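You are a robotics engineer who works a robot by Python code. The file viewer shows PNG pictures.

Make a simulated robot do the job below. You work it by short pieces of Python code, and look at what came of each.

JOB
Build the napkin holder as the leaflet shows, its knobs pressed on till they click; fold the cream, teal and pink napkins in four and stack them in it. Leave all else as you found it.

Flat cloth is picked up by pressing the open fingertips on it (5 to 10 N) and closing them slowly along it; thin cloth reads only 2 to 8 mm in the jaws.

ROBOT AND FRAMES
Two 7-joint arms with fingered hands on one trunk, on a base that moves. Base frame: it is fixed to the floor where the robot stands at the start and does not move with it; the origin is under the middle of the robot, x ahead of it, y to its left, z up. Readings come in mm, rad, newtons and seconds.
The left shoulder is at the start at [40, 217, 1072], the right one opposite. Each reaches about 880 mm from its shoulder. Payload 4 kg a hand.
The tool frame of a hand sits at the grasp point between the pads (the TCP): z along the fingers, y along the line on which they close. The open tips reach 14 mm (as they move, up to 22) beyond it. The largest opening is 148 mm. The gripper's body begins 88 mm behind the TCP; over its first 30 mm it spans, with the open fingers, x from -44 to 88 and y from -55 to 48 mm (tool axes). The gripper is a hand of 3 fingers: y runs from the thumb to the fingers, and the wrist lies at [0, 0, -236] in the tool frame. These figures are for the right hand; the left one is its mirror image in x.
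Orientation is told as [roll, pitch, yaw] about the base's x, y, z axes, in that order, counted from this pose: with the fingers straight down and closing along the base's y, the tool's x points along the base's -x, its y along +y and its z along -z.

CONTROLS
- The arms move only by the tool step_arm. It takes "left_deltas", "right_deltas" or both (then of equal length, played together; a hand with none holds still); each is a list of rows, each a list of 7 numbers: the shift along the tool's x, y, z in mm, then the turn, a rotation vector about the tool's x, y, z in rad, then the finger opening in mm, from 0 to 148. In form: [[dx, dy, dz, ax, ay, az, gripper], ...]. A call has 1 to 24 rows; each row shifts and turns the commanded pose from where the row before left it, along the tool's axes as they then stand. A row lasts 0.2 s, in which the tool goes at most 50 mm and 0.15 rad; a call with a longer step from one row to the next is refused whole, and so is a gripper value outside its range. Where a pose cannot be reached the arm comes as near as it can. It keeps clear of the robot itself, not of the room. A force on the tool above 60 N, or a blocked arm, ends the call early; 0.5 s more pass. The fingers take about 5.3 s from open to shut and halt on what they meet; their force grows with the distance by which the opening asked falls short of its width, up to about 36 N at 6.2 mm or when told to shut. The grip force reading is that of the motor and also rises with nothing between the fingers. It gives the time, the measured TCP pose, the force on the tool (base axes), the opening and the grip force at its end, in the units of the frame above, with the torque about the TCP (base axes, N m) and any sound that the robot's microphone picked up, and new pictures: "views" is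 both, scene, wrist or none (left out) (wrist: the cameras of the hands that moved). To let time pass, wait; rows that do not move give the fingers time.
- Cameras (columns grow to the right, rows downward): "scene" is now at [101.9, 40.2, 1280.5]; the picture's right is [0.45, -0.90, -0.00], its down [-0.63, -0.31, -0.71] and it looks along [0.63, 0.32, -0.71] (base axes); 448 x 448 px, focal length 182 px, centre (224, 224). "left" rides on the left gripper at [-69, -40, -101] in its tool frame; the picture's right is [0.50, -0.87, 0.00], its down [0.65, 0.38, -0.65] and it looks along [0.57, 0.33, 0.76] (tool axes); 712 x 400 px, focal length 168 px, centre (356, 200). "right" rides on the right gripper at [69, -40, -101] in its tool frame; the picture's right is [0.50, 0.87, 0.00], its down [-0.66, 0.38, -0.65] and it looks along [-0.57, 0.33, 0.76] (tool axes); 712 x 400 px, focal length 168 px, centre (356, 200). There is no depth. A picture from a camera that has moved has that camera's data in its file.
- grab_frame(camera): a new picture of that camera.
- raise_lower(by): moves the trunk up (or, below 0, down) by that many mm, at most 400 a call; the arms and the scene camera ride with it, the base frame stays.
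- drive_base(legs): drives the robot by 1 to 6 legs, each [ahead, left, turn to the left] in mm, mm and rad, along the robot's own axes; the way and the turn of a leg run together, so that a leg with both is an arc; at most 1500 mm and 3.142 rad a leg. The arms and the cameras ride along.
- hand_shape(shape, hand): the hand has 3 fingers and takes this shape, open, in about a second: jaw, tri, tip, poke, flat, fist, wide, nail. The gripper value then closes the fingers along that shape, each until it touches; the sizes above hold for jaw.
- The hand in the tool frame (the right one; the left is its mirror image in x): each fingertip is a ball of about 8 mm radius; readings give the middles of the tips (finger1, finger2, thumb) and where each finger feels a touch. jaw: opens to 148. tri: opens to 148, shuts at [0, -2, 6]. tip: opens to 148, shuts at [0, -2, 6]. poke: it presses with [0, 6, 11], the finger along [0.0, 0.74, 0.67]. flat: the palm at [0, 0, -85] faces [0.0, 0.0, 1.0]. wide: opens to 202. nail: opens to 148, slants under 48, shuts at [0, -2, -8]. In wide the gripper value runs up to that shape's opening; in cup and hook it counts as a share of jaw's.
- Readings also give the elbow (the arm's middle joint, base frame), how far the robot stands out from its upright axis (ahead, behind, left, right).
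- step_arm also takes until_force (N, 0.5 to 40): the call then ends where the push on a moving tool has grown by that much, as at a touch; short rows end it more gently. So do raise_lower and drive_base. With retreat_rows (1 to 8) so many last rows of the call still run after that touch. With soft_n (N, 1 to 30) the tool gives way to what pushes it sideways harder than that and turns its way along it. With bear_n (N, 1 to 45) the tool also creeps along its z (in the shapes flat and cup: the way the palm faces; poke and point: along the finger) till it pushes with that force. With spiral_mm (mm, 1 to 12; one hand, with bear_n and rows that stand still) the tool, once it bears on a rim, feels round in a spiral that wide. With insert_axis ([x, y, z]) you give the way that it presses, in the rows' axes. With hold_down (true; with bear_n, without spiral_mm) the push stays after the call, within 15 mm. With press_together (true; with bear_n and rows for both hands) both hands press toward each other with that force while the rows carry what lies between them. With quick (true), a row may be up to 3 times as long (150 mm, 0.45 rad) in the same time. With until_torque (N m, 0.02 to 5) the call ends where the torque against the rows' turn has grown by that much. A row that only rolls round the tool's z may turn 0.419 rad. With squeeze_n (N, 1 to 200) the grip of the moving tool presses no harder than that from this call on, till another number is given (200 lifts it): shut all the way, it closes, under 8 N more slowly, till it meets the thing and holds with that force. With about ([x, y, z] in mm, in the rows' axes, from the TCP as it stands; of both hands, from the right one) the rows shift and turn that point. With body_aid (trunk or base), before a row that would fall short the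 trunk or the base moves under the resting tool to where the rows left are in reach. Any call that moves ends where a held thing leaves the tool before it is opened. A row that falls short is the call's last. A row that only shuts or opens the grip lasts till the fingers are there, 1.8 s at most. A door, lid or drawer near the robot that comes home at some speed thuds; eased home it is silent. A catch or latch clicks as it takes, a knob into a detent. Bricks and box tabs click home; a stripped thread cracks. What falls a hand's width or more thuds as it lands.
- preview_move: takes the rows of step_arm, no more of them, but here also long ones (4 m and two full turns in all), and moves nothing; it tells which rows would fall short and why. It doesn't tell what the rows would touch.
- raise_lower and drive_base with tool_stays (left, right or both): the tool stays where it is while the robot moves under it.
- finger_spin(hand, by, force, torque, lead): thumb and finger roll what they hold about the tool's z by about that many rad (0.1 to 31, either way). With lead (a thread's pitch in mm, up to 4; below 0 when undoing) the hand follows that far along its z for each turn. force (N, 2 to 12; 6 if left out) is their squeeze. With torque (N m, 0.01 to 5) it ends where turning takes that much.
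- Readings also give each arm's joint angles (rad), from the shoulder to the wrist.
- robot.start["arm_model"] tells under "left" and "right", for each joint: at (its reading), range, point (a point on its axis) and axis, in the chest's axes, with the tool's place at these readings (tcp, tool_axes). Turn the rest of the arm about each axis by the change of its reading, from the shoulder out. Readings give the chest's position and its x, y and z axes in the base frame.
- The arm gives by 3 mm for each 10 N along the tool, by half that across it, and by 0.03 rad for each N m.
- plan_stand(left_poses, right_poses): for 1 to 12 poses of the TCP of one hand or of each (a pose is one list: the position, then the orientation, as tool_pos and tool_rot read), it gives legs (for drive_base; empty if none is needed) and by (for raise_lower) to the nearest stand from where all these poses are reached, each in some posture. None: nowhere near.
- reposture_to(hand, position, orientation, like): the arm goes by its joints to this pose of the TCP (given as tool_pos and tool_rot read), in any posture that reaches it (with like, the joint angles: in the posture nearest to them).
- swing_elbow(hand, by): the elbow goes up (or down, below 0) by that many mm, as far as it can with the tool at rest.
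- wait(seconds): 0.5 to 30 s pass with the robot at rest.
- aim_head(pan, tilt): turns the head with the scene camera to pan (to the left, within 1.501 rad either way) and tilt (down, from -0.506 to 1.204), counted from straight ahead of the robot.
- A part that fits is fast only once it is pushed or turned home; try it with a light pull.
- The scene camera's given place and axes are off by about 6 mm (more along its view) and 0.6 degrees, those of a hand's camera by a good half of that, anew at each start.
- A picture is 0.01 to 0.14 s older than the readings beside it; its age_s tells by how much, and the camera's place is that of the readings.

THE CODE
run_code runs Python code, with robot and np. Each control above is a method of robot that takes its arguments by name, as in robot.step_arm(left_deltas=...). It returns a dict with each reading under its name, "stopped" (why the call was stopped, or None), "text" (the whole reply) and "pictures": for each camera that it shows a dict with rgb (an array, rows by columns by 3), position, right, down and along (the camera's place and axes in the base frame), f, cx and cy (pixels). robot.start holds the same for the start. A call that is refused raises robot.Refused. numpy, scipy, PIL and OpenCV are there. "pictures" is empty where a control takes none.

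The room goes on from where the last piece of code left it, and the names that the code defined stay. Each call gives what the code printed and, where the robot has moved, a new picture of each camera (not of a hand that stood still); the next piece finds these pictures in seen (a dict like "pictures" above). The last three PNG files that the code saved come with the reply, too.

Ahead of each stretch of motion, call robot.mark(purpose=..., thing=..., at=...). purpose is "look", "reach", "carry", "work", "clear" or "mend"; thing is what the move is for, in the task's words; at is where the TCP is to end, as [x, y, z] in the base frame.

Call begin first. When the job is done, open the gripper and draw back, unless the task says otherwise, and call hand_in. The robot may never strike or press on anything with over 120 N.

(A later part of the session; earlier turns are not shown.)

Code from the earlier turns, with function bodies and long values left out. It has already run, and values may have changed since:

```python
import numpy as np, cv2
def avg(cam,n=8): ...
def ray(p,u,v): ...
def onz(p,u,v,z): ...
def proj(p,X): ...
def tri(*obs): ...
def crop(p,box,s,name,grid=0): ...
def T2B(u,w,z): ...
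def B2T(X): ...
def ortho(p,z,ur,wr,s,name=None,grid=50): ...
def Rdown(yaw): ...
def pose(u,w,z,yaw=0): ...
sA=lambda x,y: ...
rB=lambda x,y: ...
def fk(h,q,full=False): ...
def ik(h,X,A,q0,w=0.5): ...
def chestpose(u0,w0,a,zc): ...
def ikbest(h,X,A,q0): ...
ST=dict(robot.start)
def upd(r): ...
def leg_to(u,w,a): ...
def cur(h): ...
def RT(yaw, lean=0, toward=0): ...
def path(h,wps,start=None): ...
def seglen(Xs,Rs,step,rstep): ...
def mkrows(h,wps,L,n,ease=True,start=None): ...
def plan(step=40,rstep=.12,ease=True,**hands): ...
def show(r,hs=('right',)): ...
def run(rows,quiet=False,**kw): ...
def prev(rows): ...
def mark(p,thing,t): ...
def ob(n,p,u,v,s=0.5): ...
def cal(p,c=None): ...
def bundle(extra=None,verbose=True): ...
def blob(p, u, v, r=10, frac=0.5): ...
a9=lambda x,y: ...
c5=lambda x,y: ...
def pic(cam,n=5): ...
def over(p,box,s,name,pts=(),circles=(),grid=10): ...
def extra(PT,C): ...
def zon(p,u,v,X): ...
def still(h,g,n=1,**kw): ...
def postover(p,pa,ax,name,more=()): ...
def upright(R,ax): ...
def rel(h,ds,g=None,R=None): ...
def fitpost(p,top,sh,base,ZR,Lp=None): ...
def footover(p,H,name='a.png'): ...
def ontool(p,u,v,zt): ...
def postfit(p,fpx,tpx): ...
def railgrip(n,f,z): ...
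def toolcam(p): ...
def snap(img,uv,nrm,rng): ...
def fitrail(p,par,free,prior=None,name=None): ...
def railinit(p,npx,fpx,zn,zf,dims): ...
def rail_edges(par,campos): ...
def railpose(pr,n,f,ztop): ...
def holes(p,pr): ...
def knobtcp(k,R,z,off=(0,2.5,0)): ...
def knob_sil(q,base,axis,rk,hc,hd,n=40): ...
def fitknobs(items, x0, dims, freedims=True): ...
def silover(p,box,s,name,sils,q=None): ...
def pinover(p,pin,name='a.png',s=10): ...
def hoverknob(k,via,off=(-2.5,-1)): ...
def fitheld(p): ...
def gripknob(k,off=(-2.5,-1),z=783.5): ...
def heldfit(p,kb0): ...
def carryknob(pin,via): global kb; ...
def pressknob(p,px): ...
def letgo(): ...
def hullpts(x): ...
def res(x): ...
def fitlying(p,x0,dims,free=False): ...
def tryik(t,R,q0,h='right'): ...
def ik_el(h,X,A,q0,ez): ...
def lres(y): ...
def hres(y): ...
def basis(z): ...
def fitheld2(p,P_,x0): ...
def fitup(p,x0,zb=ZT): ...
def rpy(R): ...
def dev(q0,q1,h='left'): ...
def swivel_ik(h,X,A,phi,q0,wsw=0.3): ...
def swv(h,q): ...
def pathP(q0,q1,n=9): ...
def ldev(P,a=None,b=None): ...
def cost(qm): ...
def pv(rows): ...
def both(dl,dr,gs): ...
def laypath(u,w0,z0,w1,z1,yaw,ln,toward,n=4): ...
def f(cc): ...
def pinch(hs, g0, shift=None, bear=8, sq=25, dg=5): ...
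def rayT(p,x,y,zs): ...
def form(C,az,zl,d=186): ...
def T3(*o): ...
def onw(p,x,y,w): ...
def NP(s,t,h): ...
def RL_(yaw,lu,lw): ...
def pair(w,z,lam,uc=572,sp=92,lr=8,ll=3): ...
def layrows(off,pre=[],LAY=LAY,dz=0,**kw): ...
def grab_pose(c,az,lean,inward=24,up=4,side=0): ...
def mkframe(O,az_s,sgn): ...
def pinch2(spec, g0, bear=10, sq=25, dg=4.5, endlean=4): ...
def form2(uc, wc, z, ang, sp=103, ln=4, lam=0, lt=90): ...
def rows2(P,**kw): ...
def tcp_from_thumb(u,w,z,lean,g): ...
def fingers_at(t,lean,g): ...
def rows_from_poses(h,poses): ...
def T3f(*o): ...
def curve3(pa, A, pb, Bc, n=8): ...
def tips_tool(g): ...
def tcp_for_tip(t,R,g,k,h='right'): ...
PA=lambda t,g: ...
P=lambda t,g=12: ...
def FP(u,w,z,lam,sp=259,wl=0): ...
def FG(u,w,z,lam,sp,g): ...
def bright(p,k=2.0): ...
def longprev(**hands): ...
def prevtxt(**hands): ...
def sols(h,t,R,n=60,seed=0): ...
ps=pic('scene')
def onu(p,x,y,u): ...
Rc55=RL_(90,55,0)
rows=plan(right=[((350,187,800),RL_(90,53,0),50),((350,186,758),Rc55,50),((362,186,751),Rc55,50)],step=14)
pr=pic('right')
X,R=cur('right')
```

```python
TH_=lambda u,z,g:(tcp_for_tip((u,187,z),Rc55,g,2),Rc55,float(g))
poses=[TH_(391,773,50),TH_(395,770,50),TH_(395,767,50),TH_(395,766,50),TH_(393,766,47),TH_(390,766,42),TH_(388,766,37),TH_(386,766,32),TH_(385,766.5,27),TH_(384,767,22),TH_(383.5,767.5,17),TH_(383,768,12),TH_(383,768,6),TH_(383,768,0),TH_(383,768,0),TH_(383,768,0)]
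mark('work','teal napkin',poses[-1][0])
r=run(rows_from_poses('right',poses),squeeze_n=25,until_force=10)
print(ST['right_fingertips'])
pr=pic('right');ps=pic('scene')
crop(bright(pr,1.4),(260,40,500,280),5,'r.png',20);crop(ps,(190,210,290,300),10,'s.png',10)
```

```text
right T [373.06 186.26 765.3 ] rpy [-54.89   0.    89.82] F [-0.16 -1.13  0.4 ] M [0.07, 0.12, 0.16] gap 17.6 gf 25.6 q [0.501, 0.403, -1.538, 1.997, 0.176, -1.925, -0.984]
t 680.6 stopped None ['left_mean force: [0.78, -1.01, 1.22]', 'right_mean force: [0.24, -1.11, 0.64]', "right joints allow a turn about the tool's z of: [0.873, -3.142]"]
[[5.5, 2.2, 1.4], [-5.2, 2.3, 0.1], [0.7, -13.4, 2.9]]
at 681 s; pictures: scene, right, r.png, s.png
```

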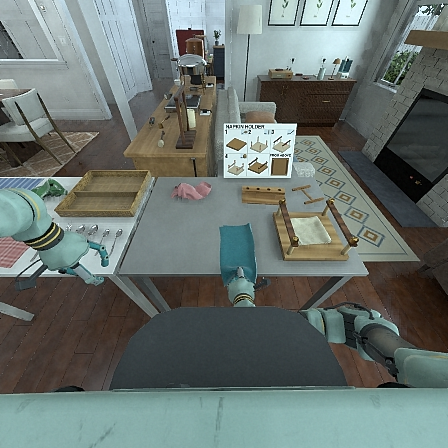

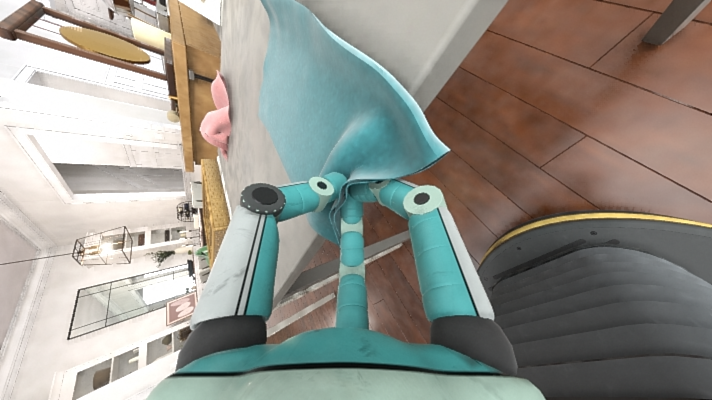

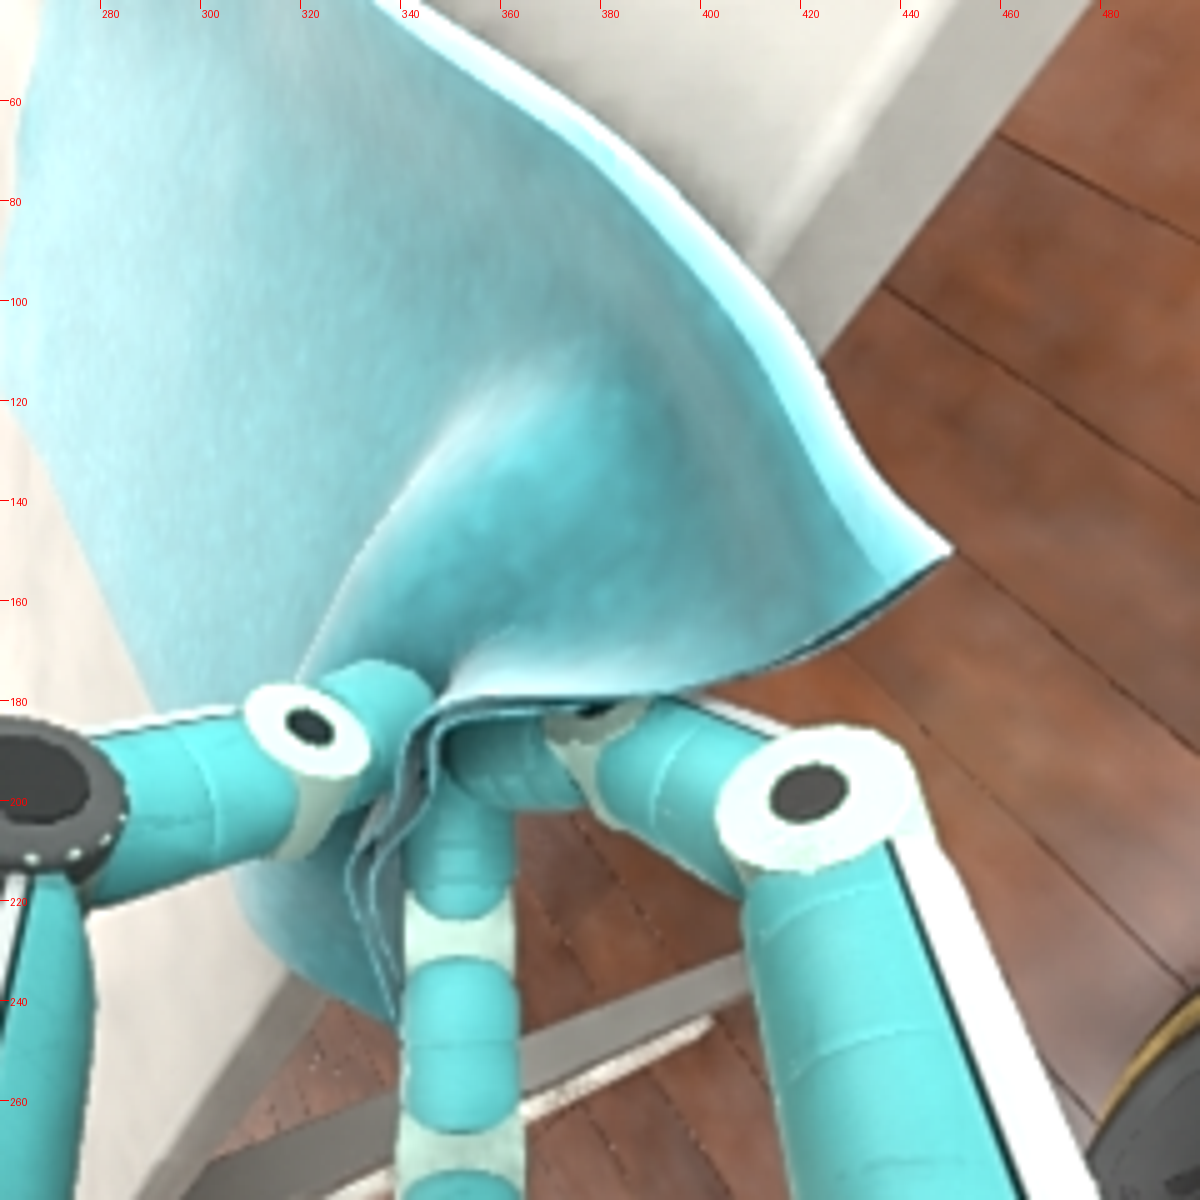

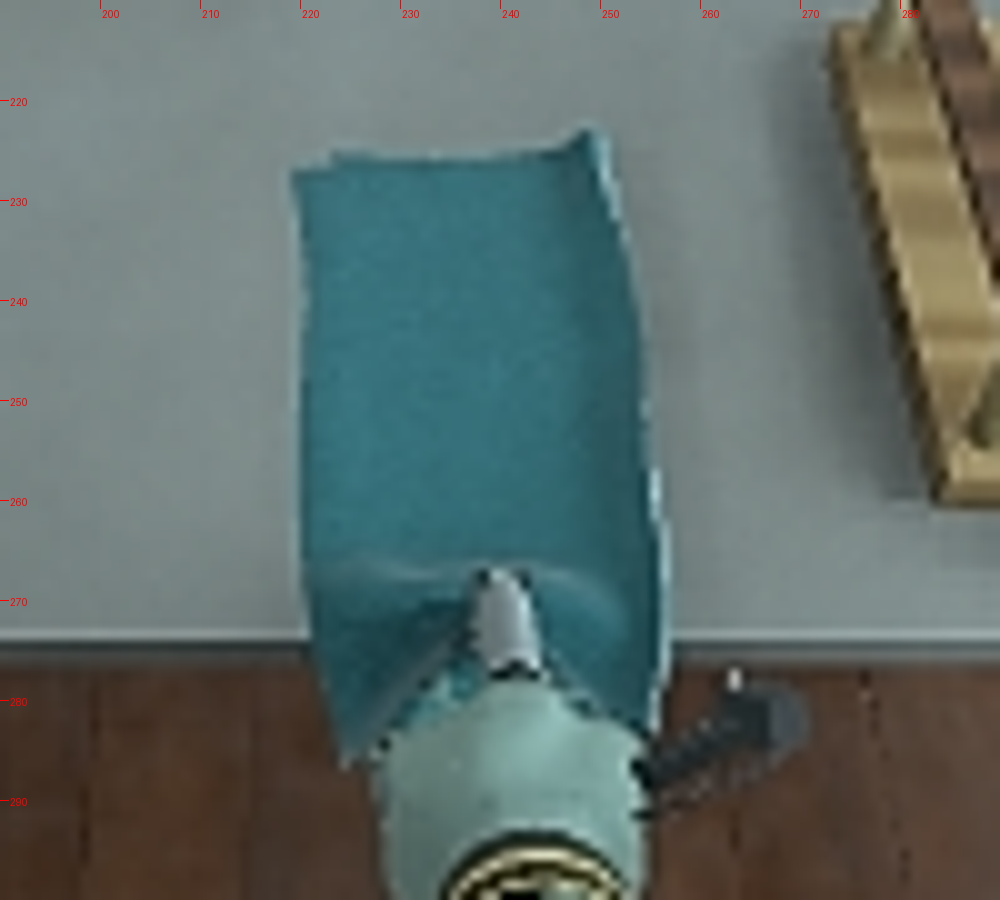

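```python
L_=lambda u,w,z,l,yaw=90:((u,w,z),RL_(yaw,l,0),0)
lift=[L_(384,186,815,52),L_(402,182,920,44),L_(405,165,1020,34),L_(396,105,1075,27),L_(385,-20,1082,25),L_(392,-135,1082,25)]
lay=[L_(470,-135,1070,25),L_(600,-135,1010,25),L_(670,-135,930,25),L_(590,-135,870,40),L_(520,-135,824,52)]
print(prevtxt(right=lift+lay))
q=np.array(ST['right_joint angles'])
for t,R,g in lift+lay: q=tryik(t,R,q)
```

```text
every row is in reach
[384 186 815] 0 [ 0.53  0.4  -1.41  2.13  0.39 -2.06 -1.06] elbow [172. -90. 926.] wrist [198. 186. 960.]
[402 182 920] 0 [ 0.48  0.19 -0.91  2.31  0.97 -2.63 -1.18] elbow [176. -24. 911.] wrist [ 238.  182. 1089.]
[ 405  165 1020] 0 [ 1.34  0.43 -1.34  2.34  1.91 -2.53 -0.44] elbow [ 327. -102. 1151.] wrist [ 273.  165. 1215.]
[ 396  105 1075] 0 [ 1.47  0.6  -1.19  2.34  2.19 -2.45 -0.6 ] elbow [ 306. -161. 1202.] wrist [ 289.  105. 1285.]
[ 385  -20 1082] 0 [ 1.29  0.96 -0.9   2.37  2.23 -2.39 -1.  ] elbow [ 214. -263. 1178.] wrist [ 285.  -20. 1296.]
[ 392 -135 1082] 0 [ 0.98  1.22 -0.57  2.22  2.11 -2.19 -1.56] elbow [ 121. -314. 1167.] wrist [ 292. -135. 1296.]
[ 470 -135 1070] 0 [ 1.03  1.02 -0.6   1.95  1.98 -2.25 -1.68] elbow [ 179. -279. 1139.] wrist [ 370. -135. 1284.]
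[ 600 -135 1010] 0 [ 1.08  0.72 -0.64  1.4   1.56 -2.   -2.15] elbow [ 254. -203. 1110.] wrist [ 500. -135. 1224.]
[ 670 -135  930] 0 [ 1.13  0.53 -0.7   0.9   1.3  -1.6  -2.54] elbow [ 294. -145. 1106.] wrist [ 570. -135. 1144.]
[ 590 -135  870] 0 [ 0.64  0.77 -0.58  1.55  1.02 -1.3  -2.34] elbow [ 174. -219. 1019.] wrist [ 438. -135. 1050.]
[ 520 -135  824] 0 [ 0.21  0.8  -0.41  1.78  0.61 -0.96 -2.28] elbow [  72. -231.  973.] wrist [ 334. -135.  969.]
at 681 s; pictures: scene
```

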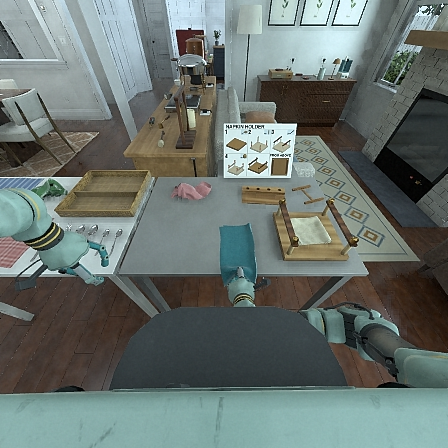

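```python
mark('carry','teal napkin',(392,-135,1082))
rows=plan(right=[L_(386,186,815,52),L_(404,184,920,44),L_(404,176,1020,34),L_(390,140,1078,26)],step=26)
print(len(rows['right_deltas']));pv(rows)
r=run(rows,squeeze_n=25)
pr=pic('right');ps=pic('scene');pl=pic('left')
crop(bright(pr,1.4),(240,20,520,260),4,'r.png',20);crop(ps,(200,190,320,310),8,'s.png',10)
```

```text
13
every row is in reach
right T [ 389.16  140.39 1077.7 ] rpy [-26.07  -0.17  89.87] F [-0.24 -0.55 -0.5 ] M [0.11, -0.01, 0.02] gap 17.3 gf 24.7 q [1.707, 0.536, -1.457, 2.327, 2.061, -2.126, -0.649]
t 684.6 stopped None ["right joints allow a turn about the tool's z of: [3.84, -2.793]"]
at 686 s; pictures: scene, right, r.png, s.png
```

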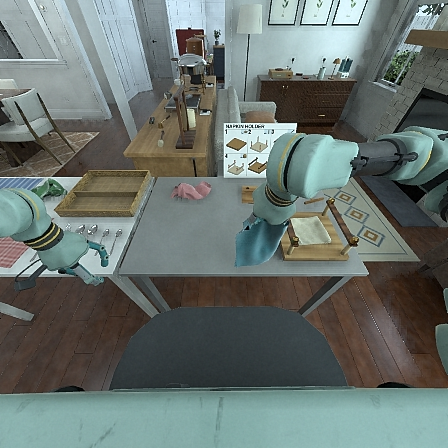

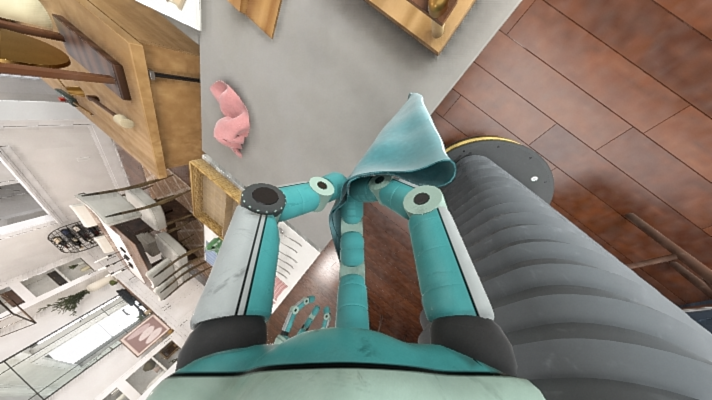

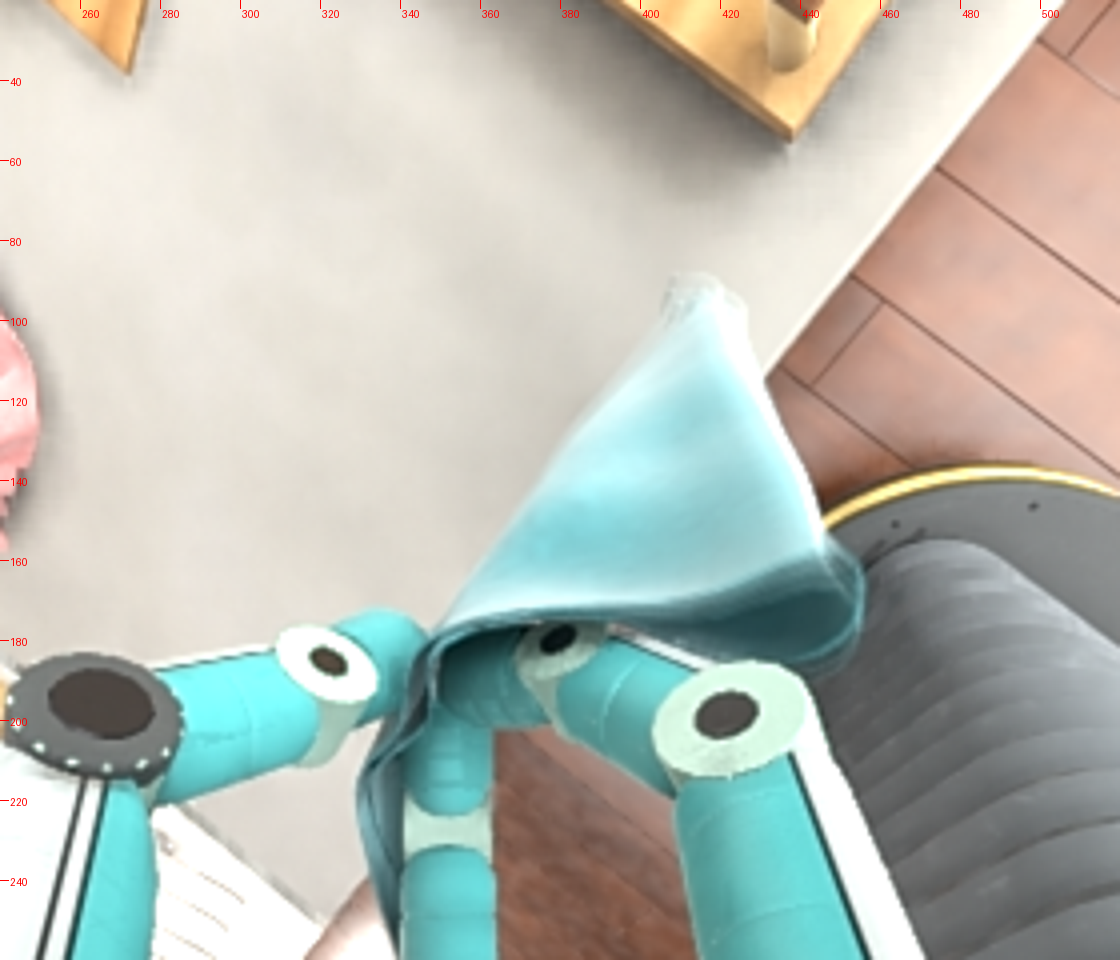

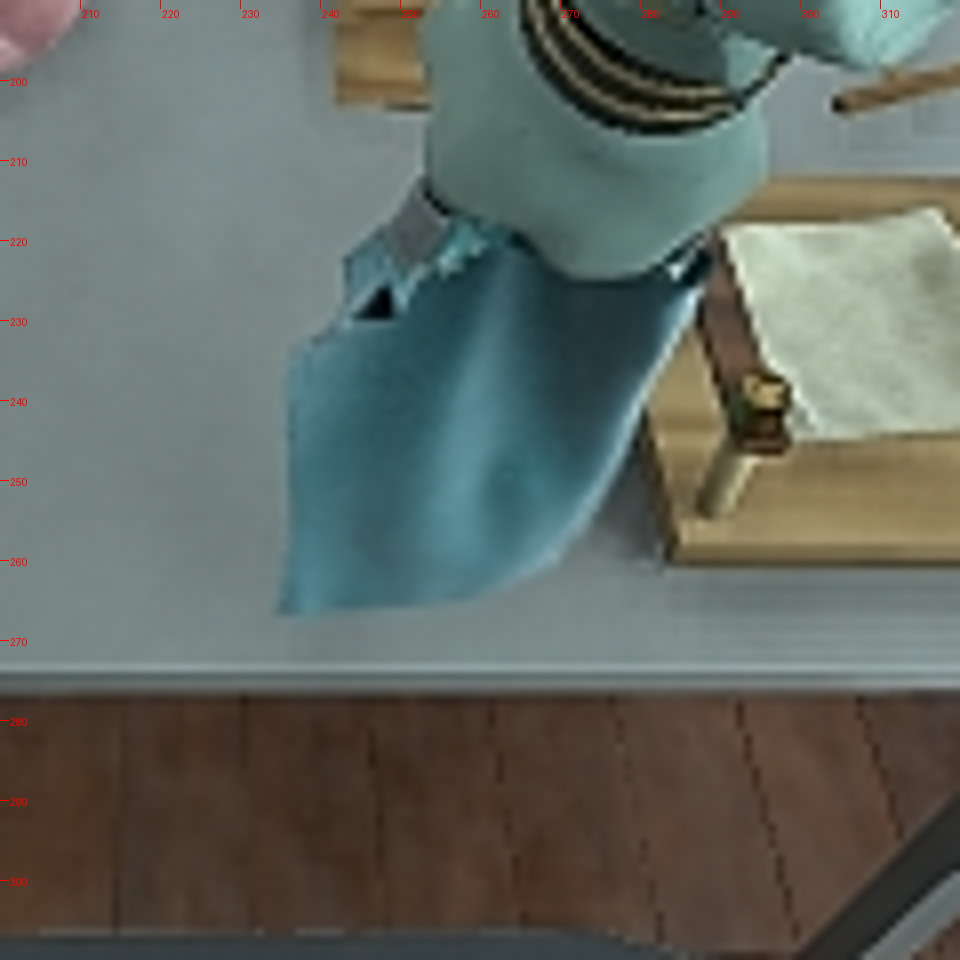

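```python
pr=pic('right',3);ps=pic('scene',3);pl=pic('left',3)
crop(bright(pr,1.3),(300,60,480,280),5,'r.png',20);crop(ps,(220,200,300,280),12,'s.png',10);crop(bright(pl,2),(60,120,330,400),4,'l.png',20)
```

```text
at 686 s; pictures: r.png, s.png, l.png
```

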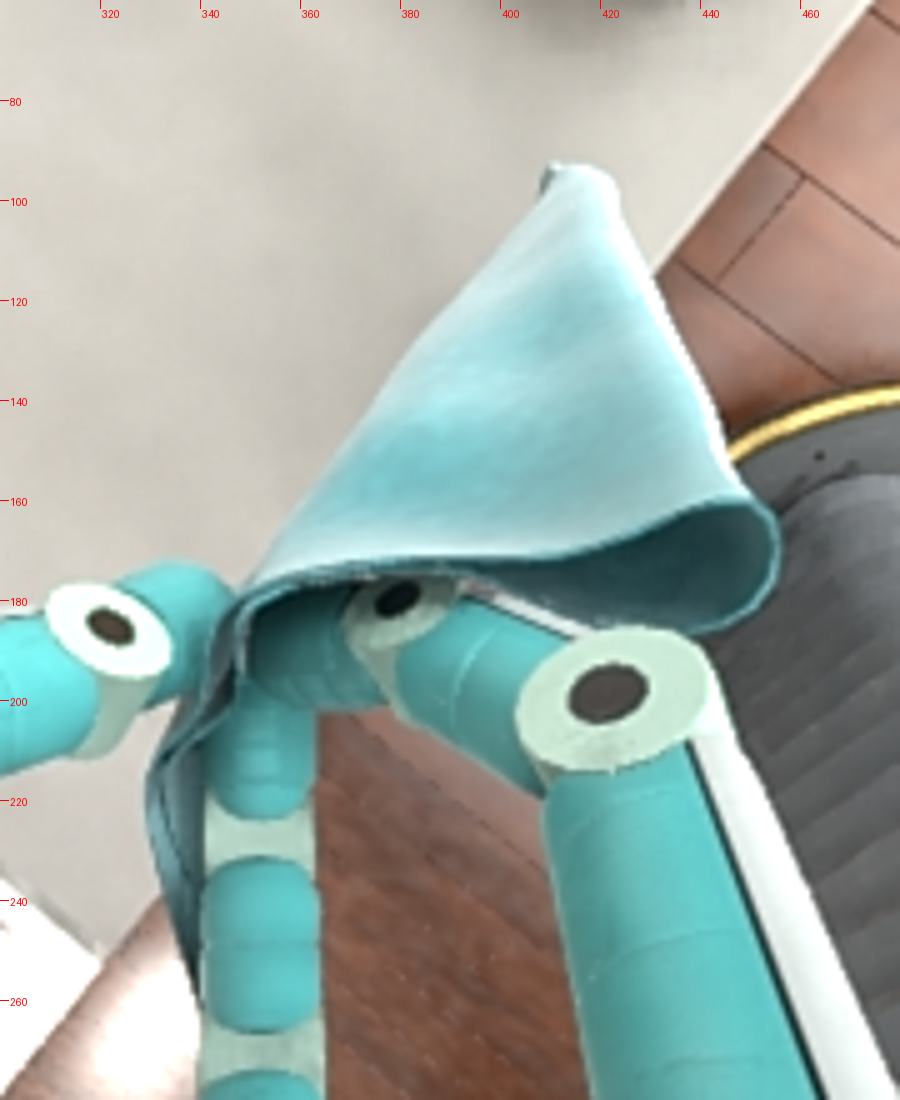

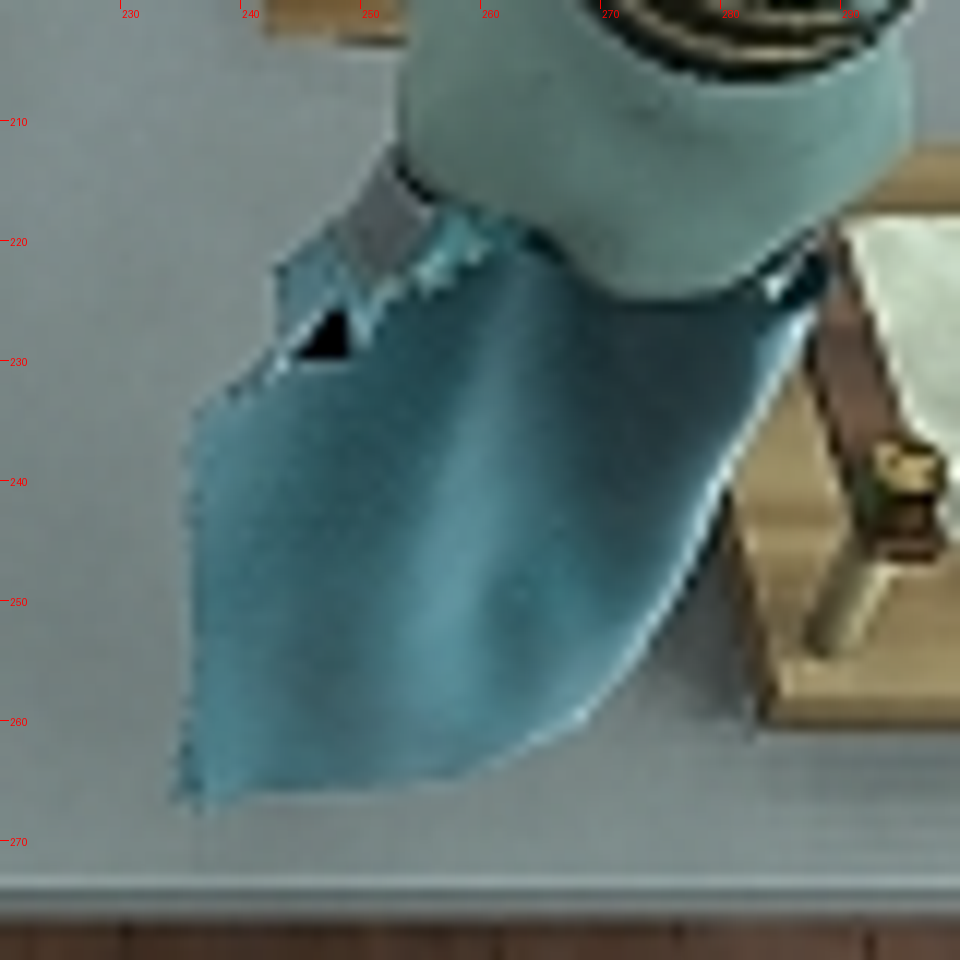

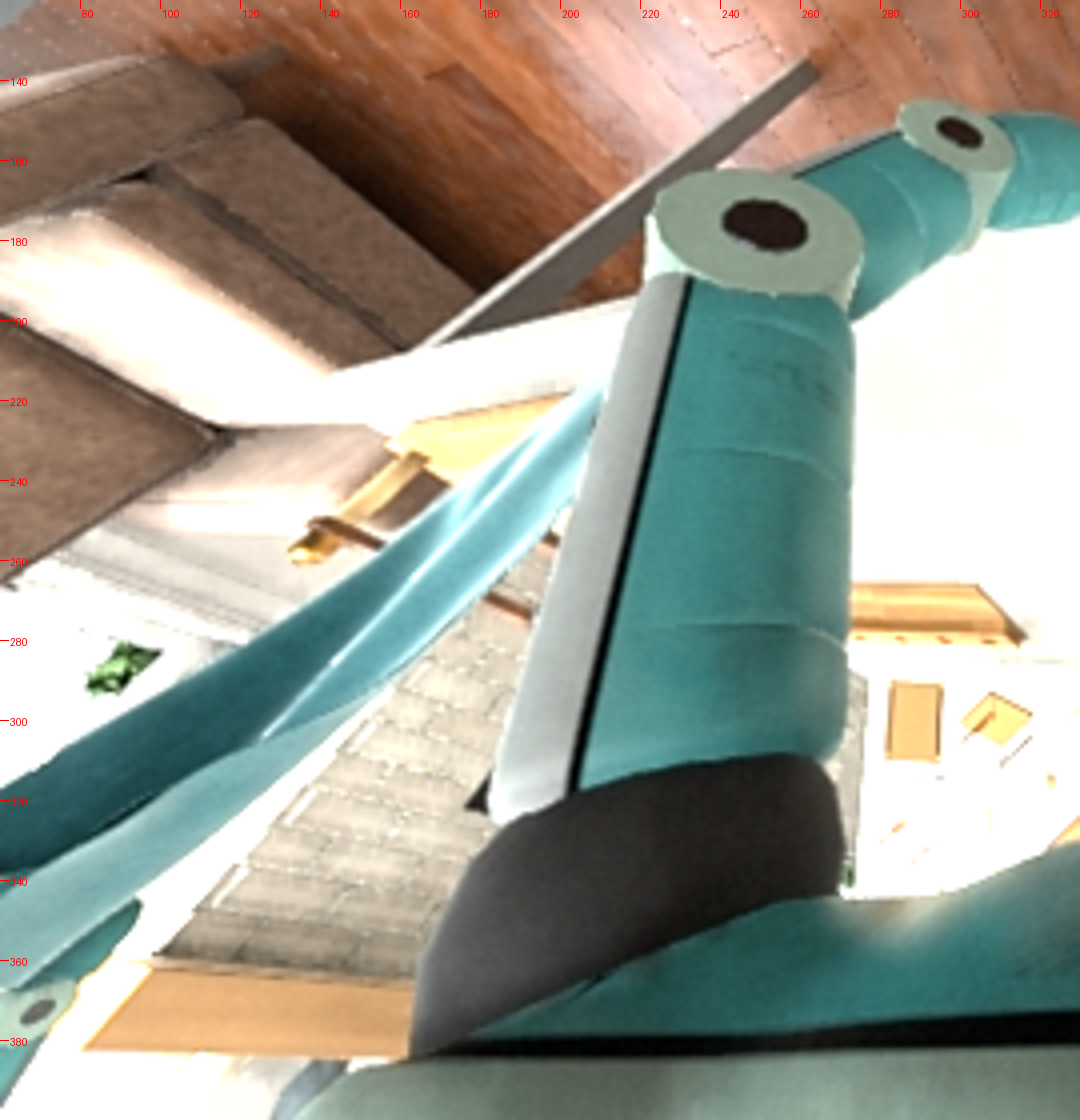

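```python
print(T3f((pr,420,95),(ps,268.5,260)),T3f((pr,410,93),(ps,268.5,260)))
print(rayT(ps,235,267,[790,800,810]),rayT(ps,258,265,[790,800,810]))
print(T3f((pr,456,168),(ps,289,222)))
```

```text
(array([423.7,  65.8, 798.7]), [3.8, 3.8]) (array([440.9,  65.9, 776.2]), [3.8, 3.8])
[array([401., 201., 790.]), array([396., 202., 800.]), array([390., 202., 810.])] [array([409., 111., 790.]), array([403., 113., 800.]), array([398., 115., 810.])]
(array([ 356.9,   83.2, 1095.8]), [0.7, 0.7])
at 686 s; pictures: none, as the robot has not moved
```

```python
rows=plan(right=[L_(380,40,1076,25),L_(380,-90,1066,25),L_(392,-131,1059,25)],step=20)
print(len(rows['right_deltas']));pv(rows)
r=run(rows,squeeze_n=25)
pr=pic('right',3);ps=pic('scene',3)
crop(bright(pr,1.3),(280,20,500,260),4,'r.png',20);crop(ps,(270,190,410,290),8,'s.png',10)
```

```text
14
every row is in reach
right T [ 393.28 -131.61 1059.8 ] rpy [-25.21   0.29  89.99] F [-0.35 -0.06 -0.1 ] M [0.02, -0.04, 0.01] gap 17.3 gf 25.2 q [1.346, 1.339, -1.108, 2.253, 1.915, -1.836, -1.679]
t 689.8 stopped None ["right joints allow a turn about the tool's z of: [4.712, -1.396]"]
at 691 s; pictures: scene, right, r.png, s.png
```

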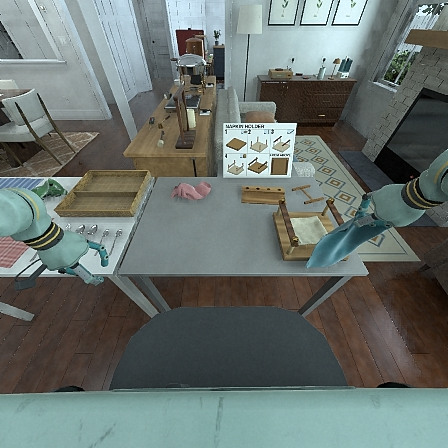

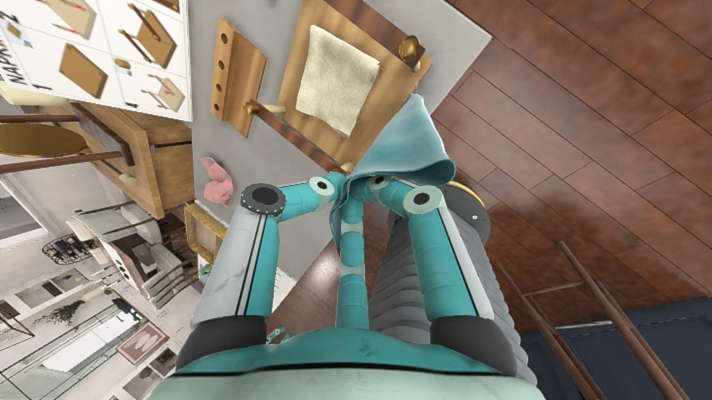

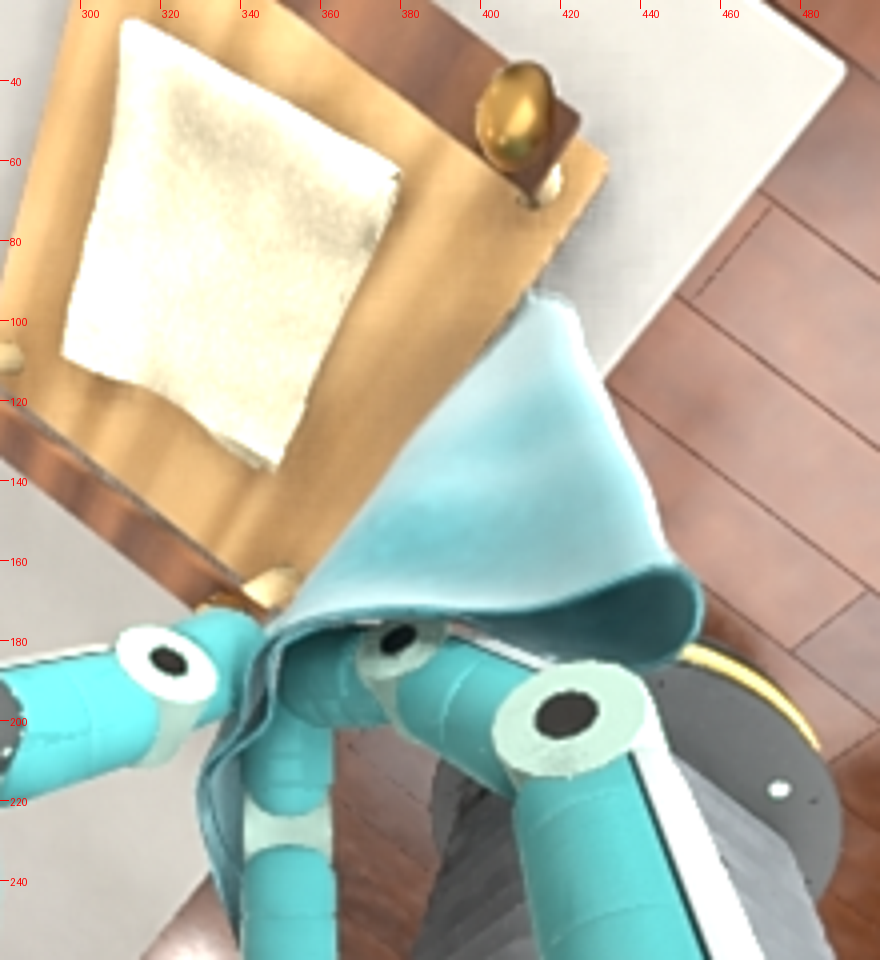

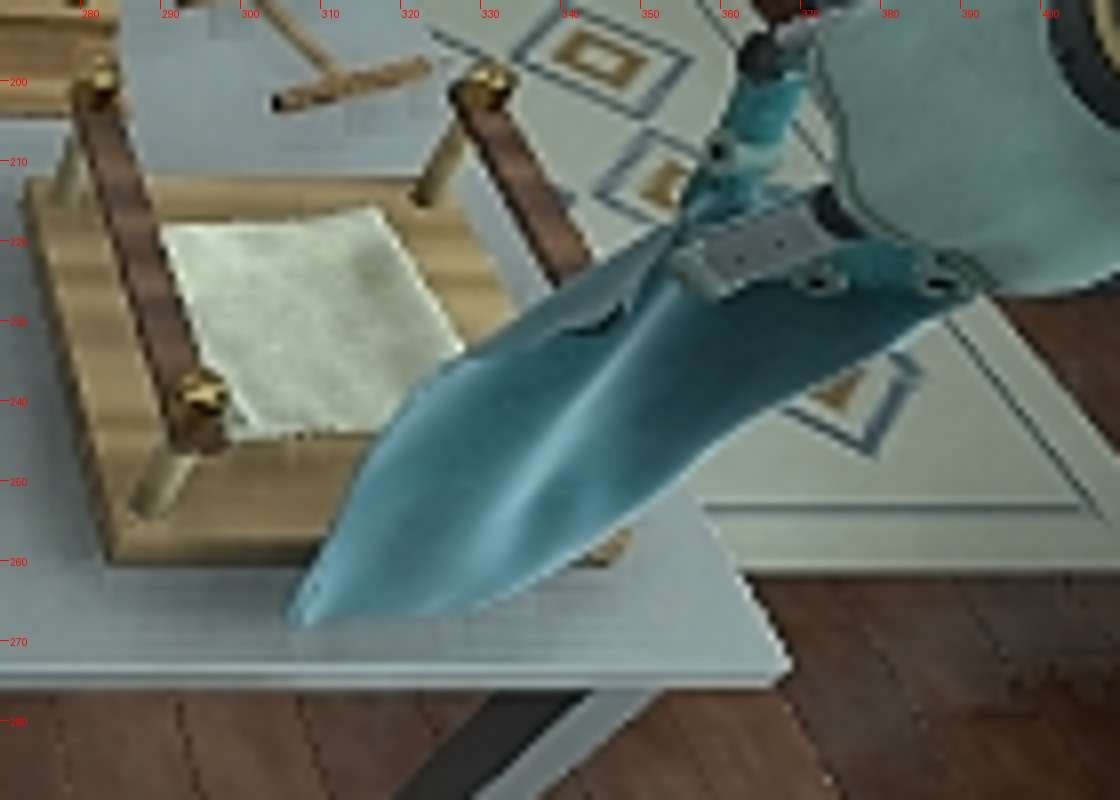

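```python
print(rayT(ps,307,268,[770,777,785]),rayT(ps,341,260,[770,777,785]))
mark('work','teal napkin',(500,-132,1056))
rows=plan(right=[L_(440,-132,1057,25),L_(498,-132,1055,25)],step=12)
r=run(rows,squeeze_n=25)
pr=pic('right',3);ps=pic('scene',3)
crop(bright(pr,1.3),(280,20,500,260),4,'r.png',20);crop(ps,(270,180,390,280),9,'s.png',10)
```

```text
[array([404., -86., 770.]), array([401., -82., 777.]), array([396., -78., 785.])] [array([ 439., -236.,  770.]), array([ 435., -231.,  777.]), array([ 430., -225.,  785.])]
right T [ 498.26 -131.5  1055.2 ] rpy [-24.98  -0.17  89.99] F [-0.61 -0.39 -0.7 ] M [0.1, -0.11, 0.01] gap 17.0 gf 25.1 q [1.346, 1.103, -1.101, 1.873, 1.845, -1.841, -1.85]
t 693.2 stopped None ["right joints allow a turn about the tool's z of: [4.887, -1.222]"]
at 694 s; pictures: scene, right, r.png, s.png
```

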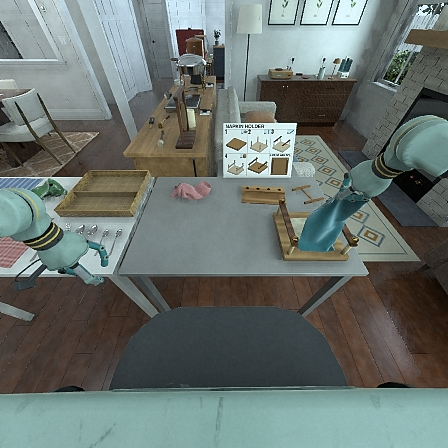

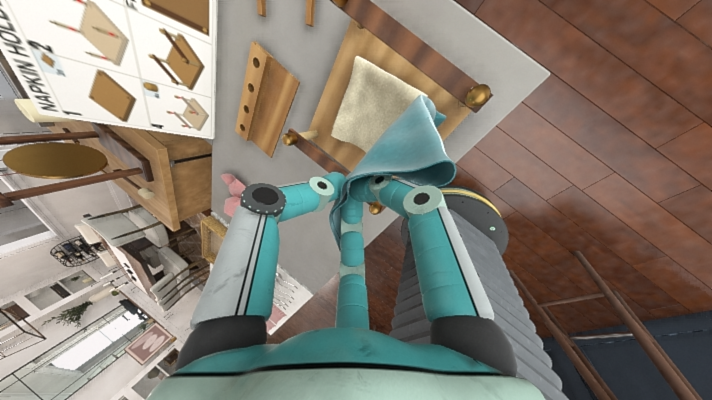

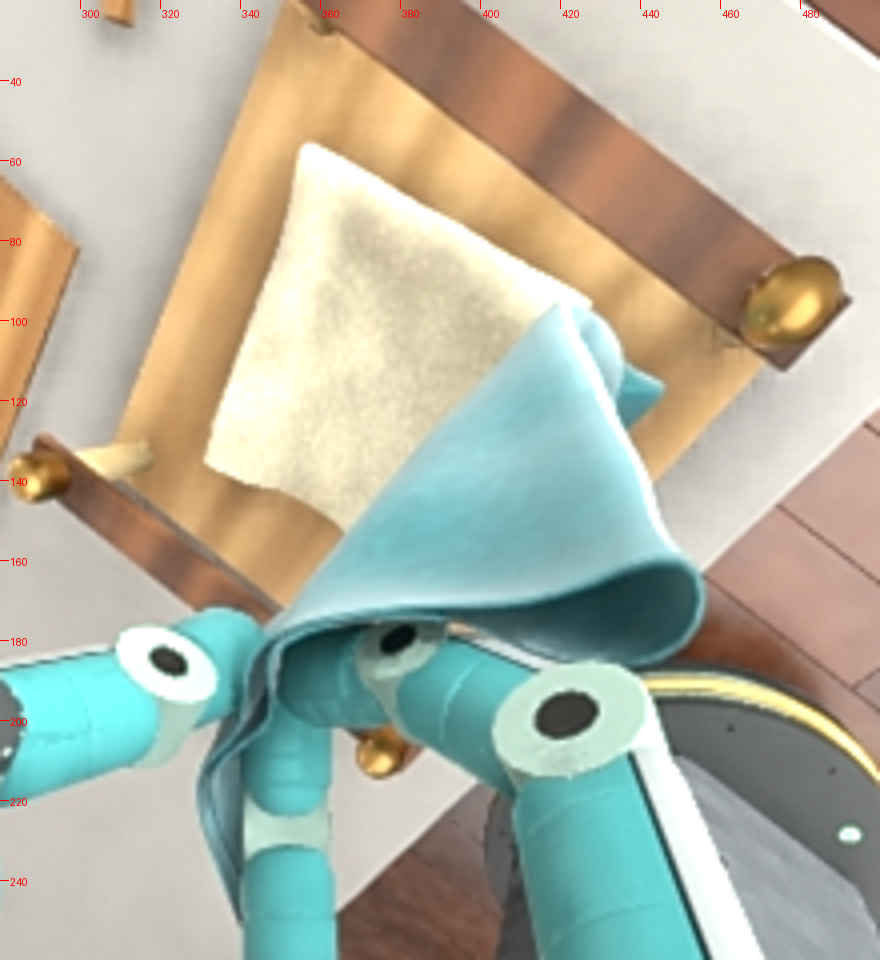

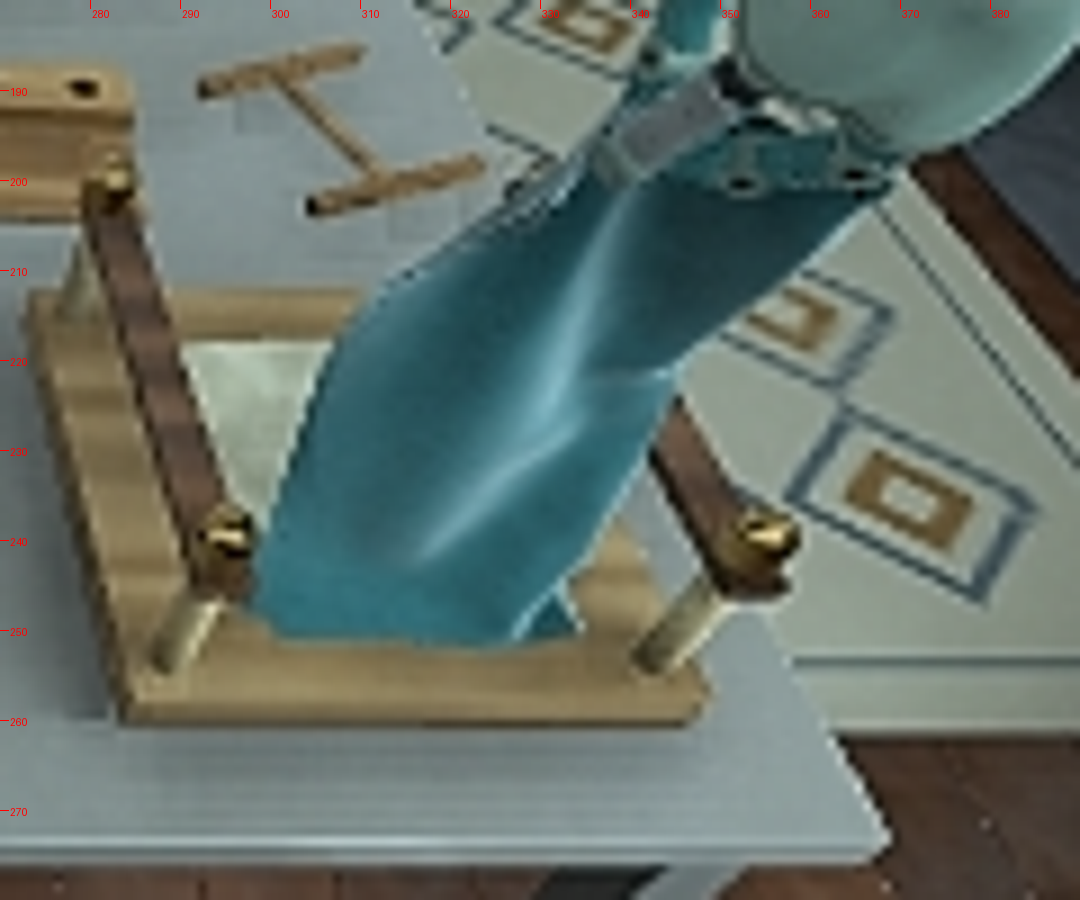

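```python
for x,y in [(297.5,248.5),(300.5,251),(312,251),(326,252),(334.5,250.5)]: print(rayT(ps,x,y,[793]))
print(rayT(pr,446,117,[793]),rayT(pr,427.5,95,[798]),rayT(pr,356,55.5,[800]),rayT(pr,331,135,[800]))
ortho(cal(ps),793,(420,720),(-290,20),3,'s.png');
```

```text
[array([481., -62., 793.])]
[array([469., -71., 793.])]
[array([ 469., -118.,  793.])]
[array([ 463., -174.,  793.])]
[array([ 470., -211.,  793.])]
[array([ 464., -206.,  793.])] [array([ 513., -215.,  798.])] [array([ 658., -198.,  800.])] [array([638., -50., 800.])]
at 694 s; pictures: s.png
```

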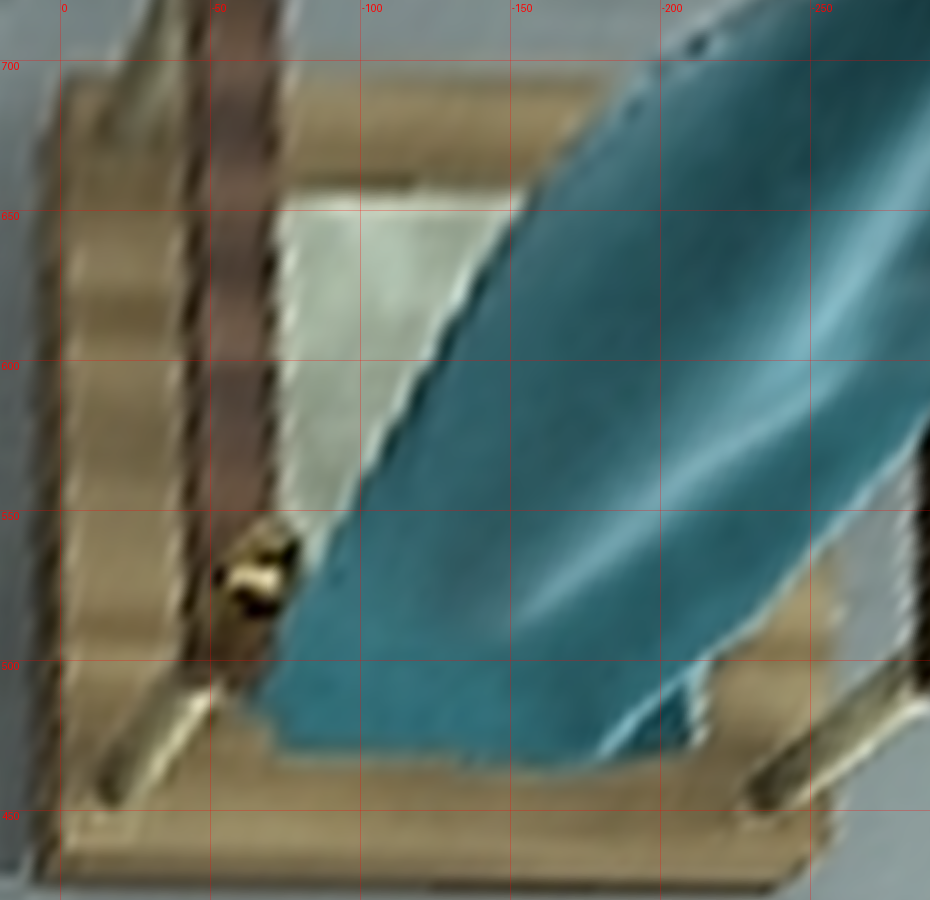

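```python
rows=plan(right=[L_(517,-132,1053,25),L_(551,-132,1018,25),L_(597,-132,970,25),L_(630,-132,930,27)],step=13)
print(len(rows['right_deltas']));pv(rows)
r=run(rows,squeeze_n=25)
pr=pic('right',3);ps=pic('scene',3)
crop(bright(pr,1.3),(280,40,580,280),4,'r.png',20);crop(ps,(265,170,375,270),9,'s.png',10)
ortho(cal(ps),795,(420,720),(-290,20),3,'o.png');
```

```text
15
every row is in reach
right T [ 630.09 -131.01  929.6 ] rpy [-26.87   0.17  90.22] F [-0.37 -0.6   0.3 ] M [0.1, 0.0, 0.05] gap 17.3 gf 24.7 q [1.157, 0.773, -1.061, 1.267, 1.464, -1.475, -2.299]
t 697.0 stopped None ["right joints allow a turn about the tool's z of: [5.411, -0.698]"]
at 697 s; pictures: scene, right, r.png, s.png, o.png
```

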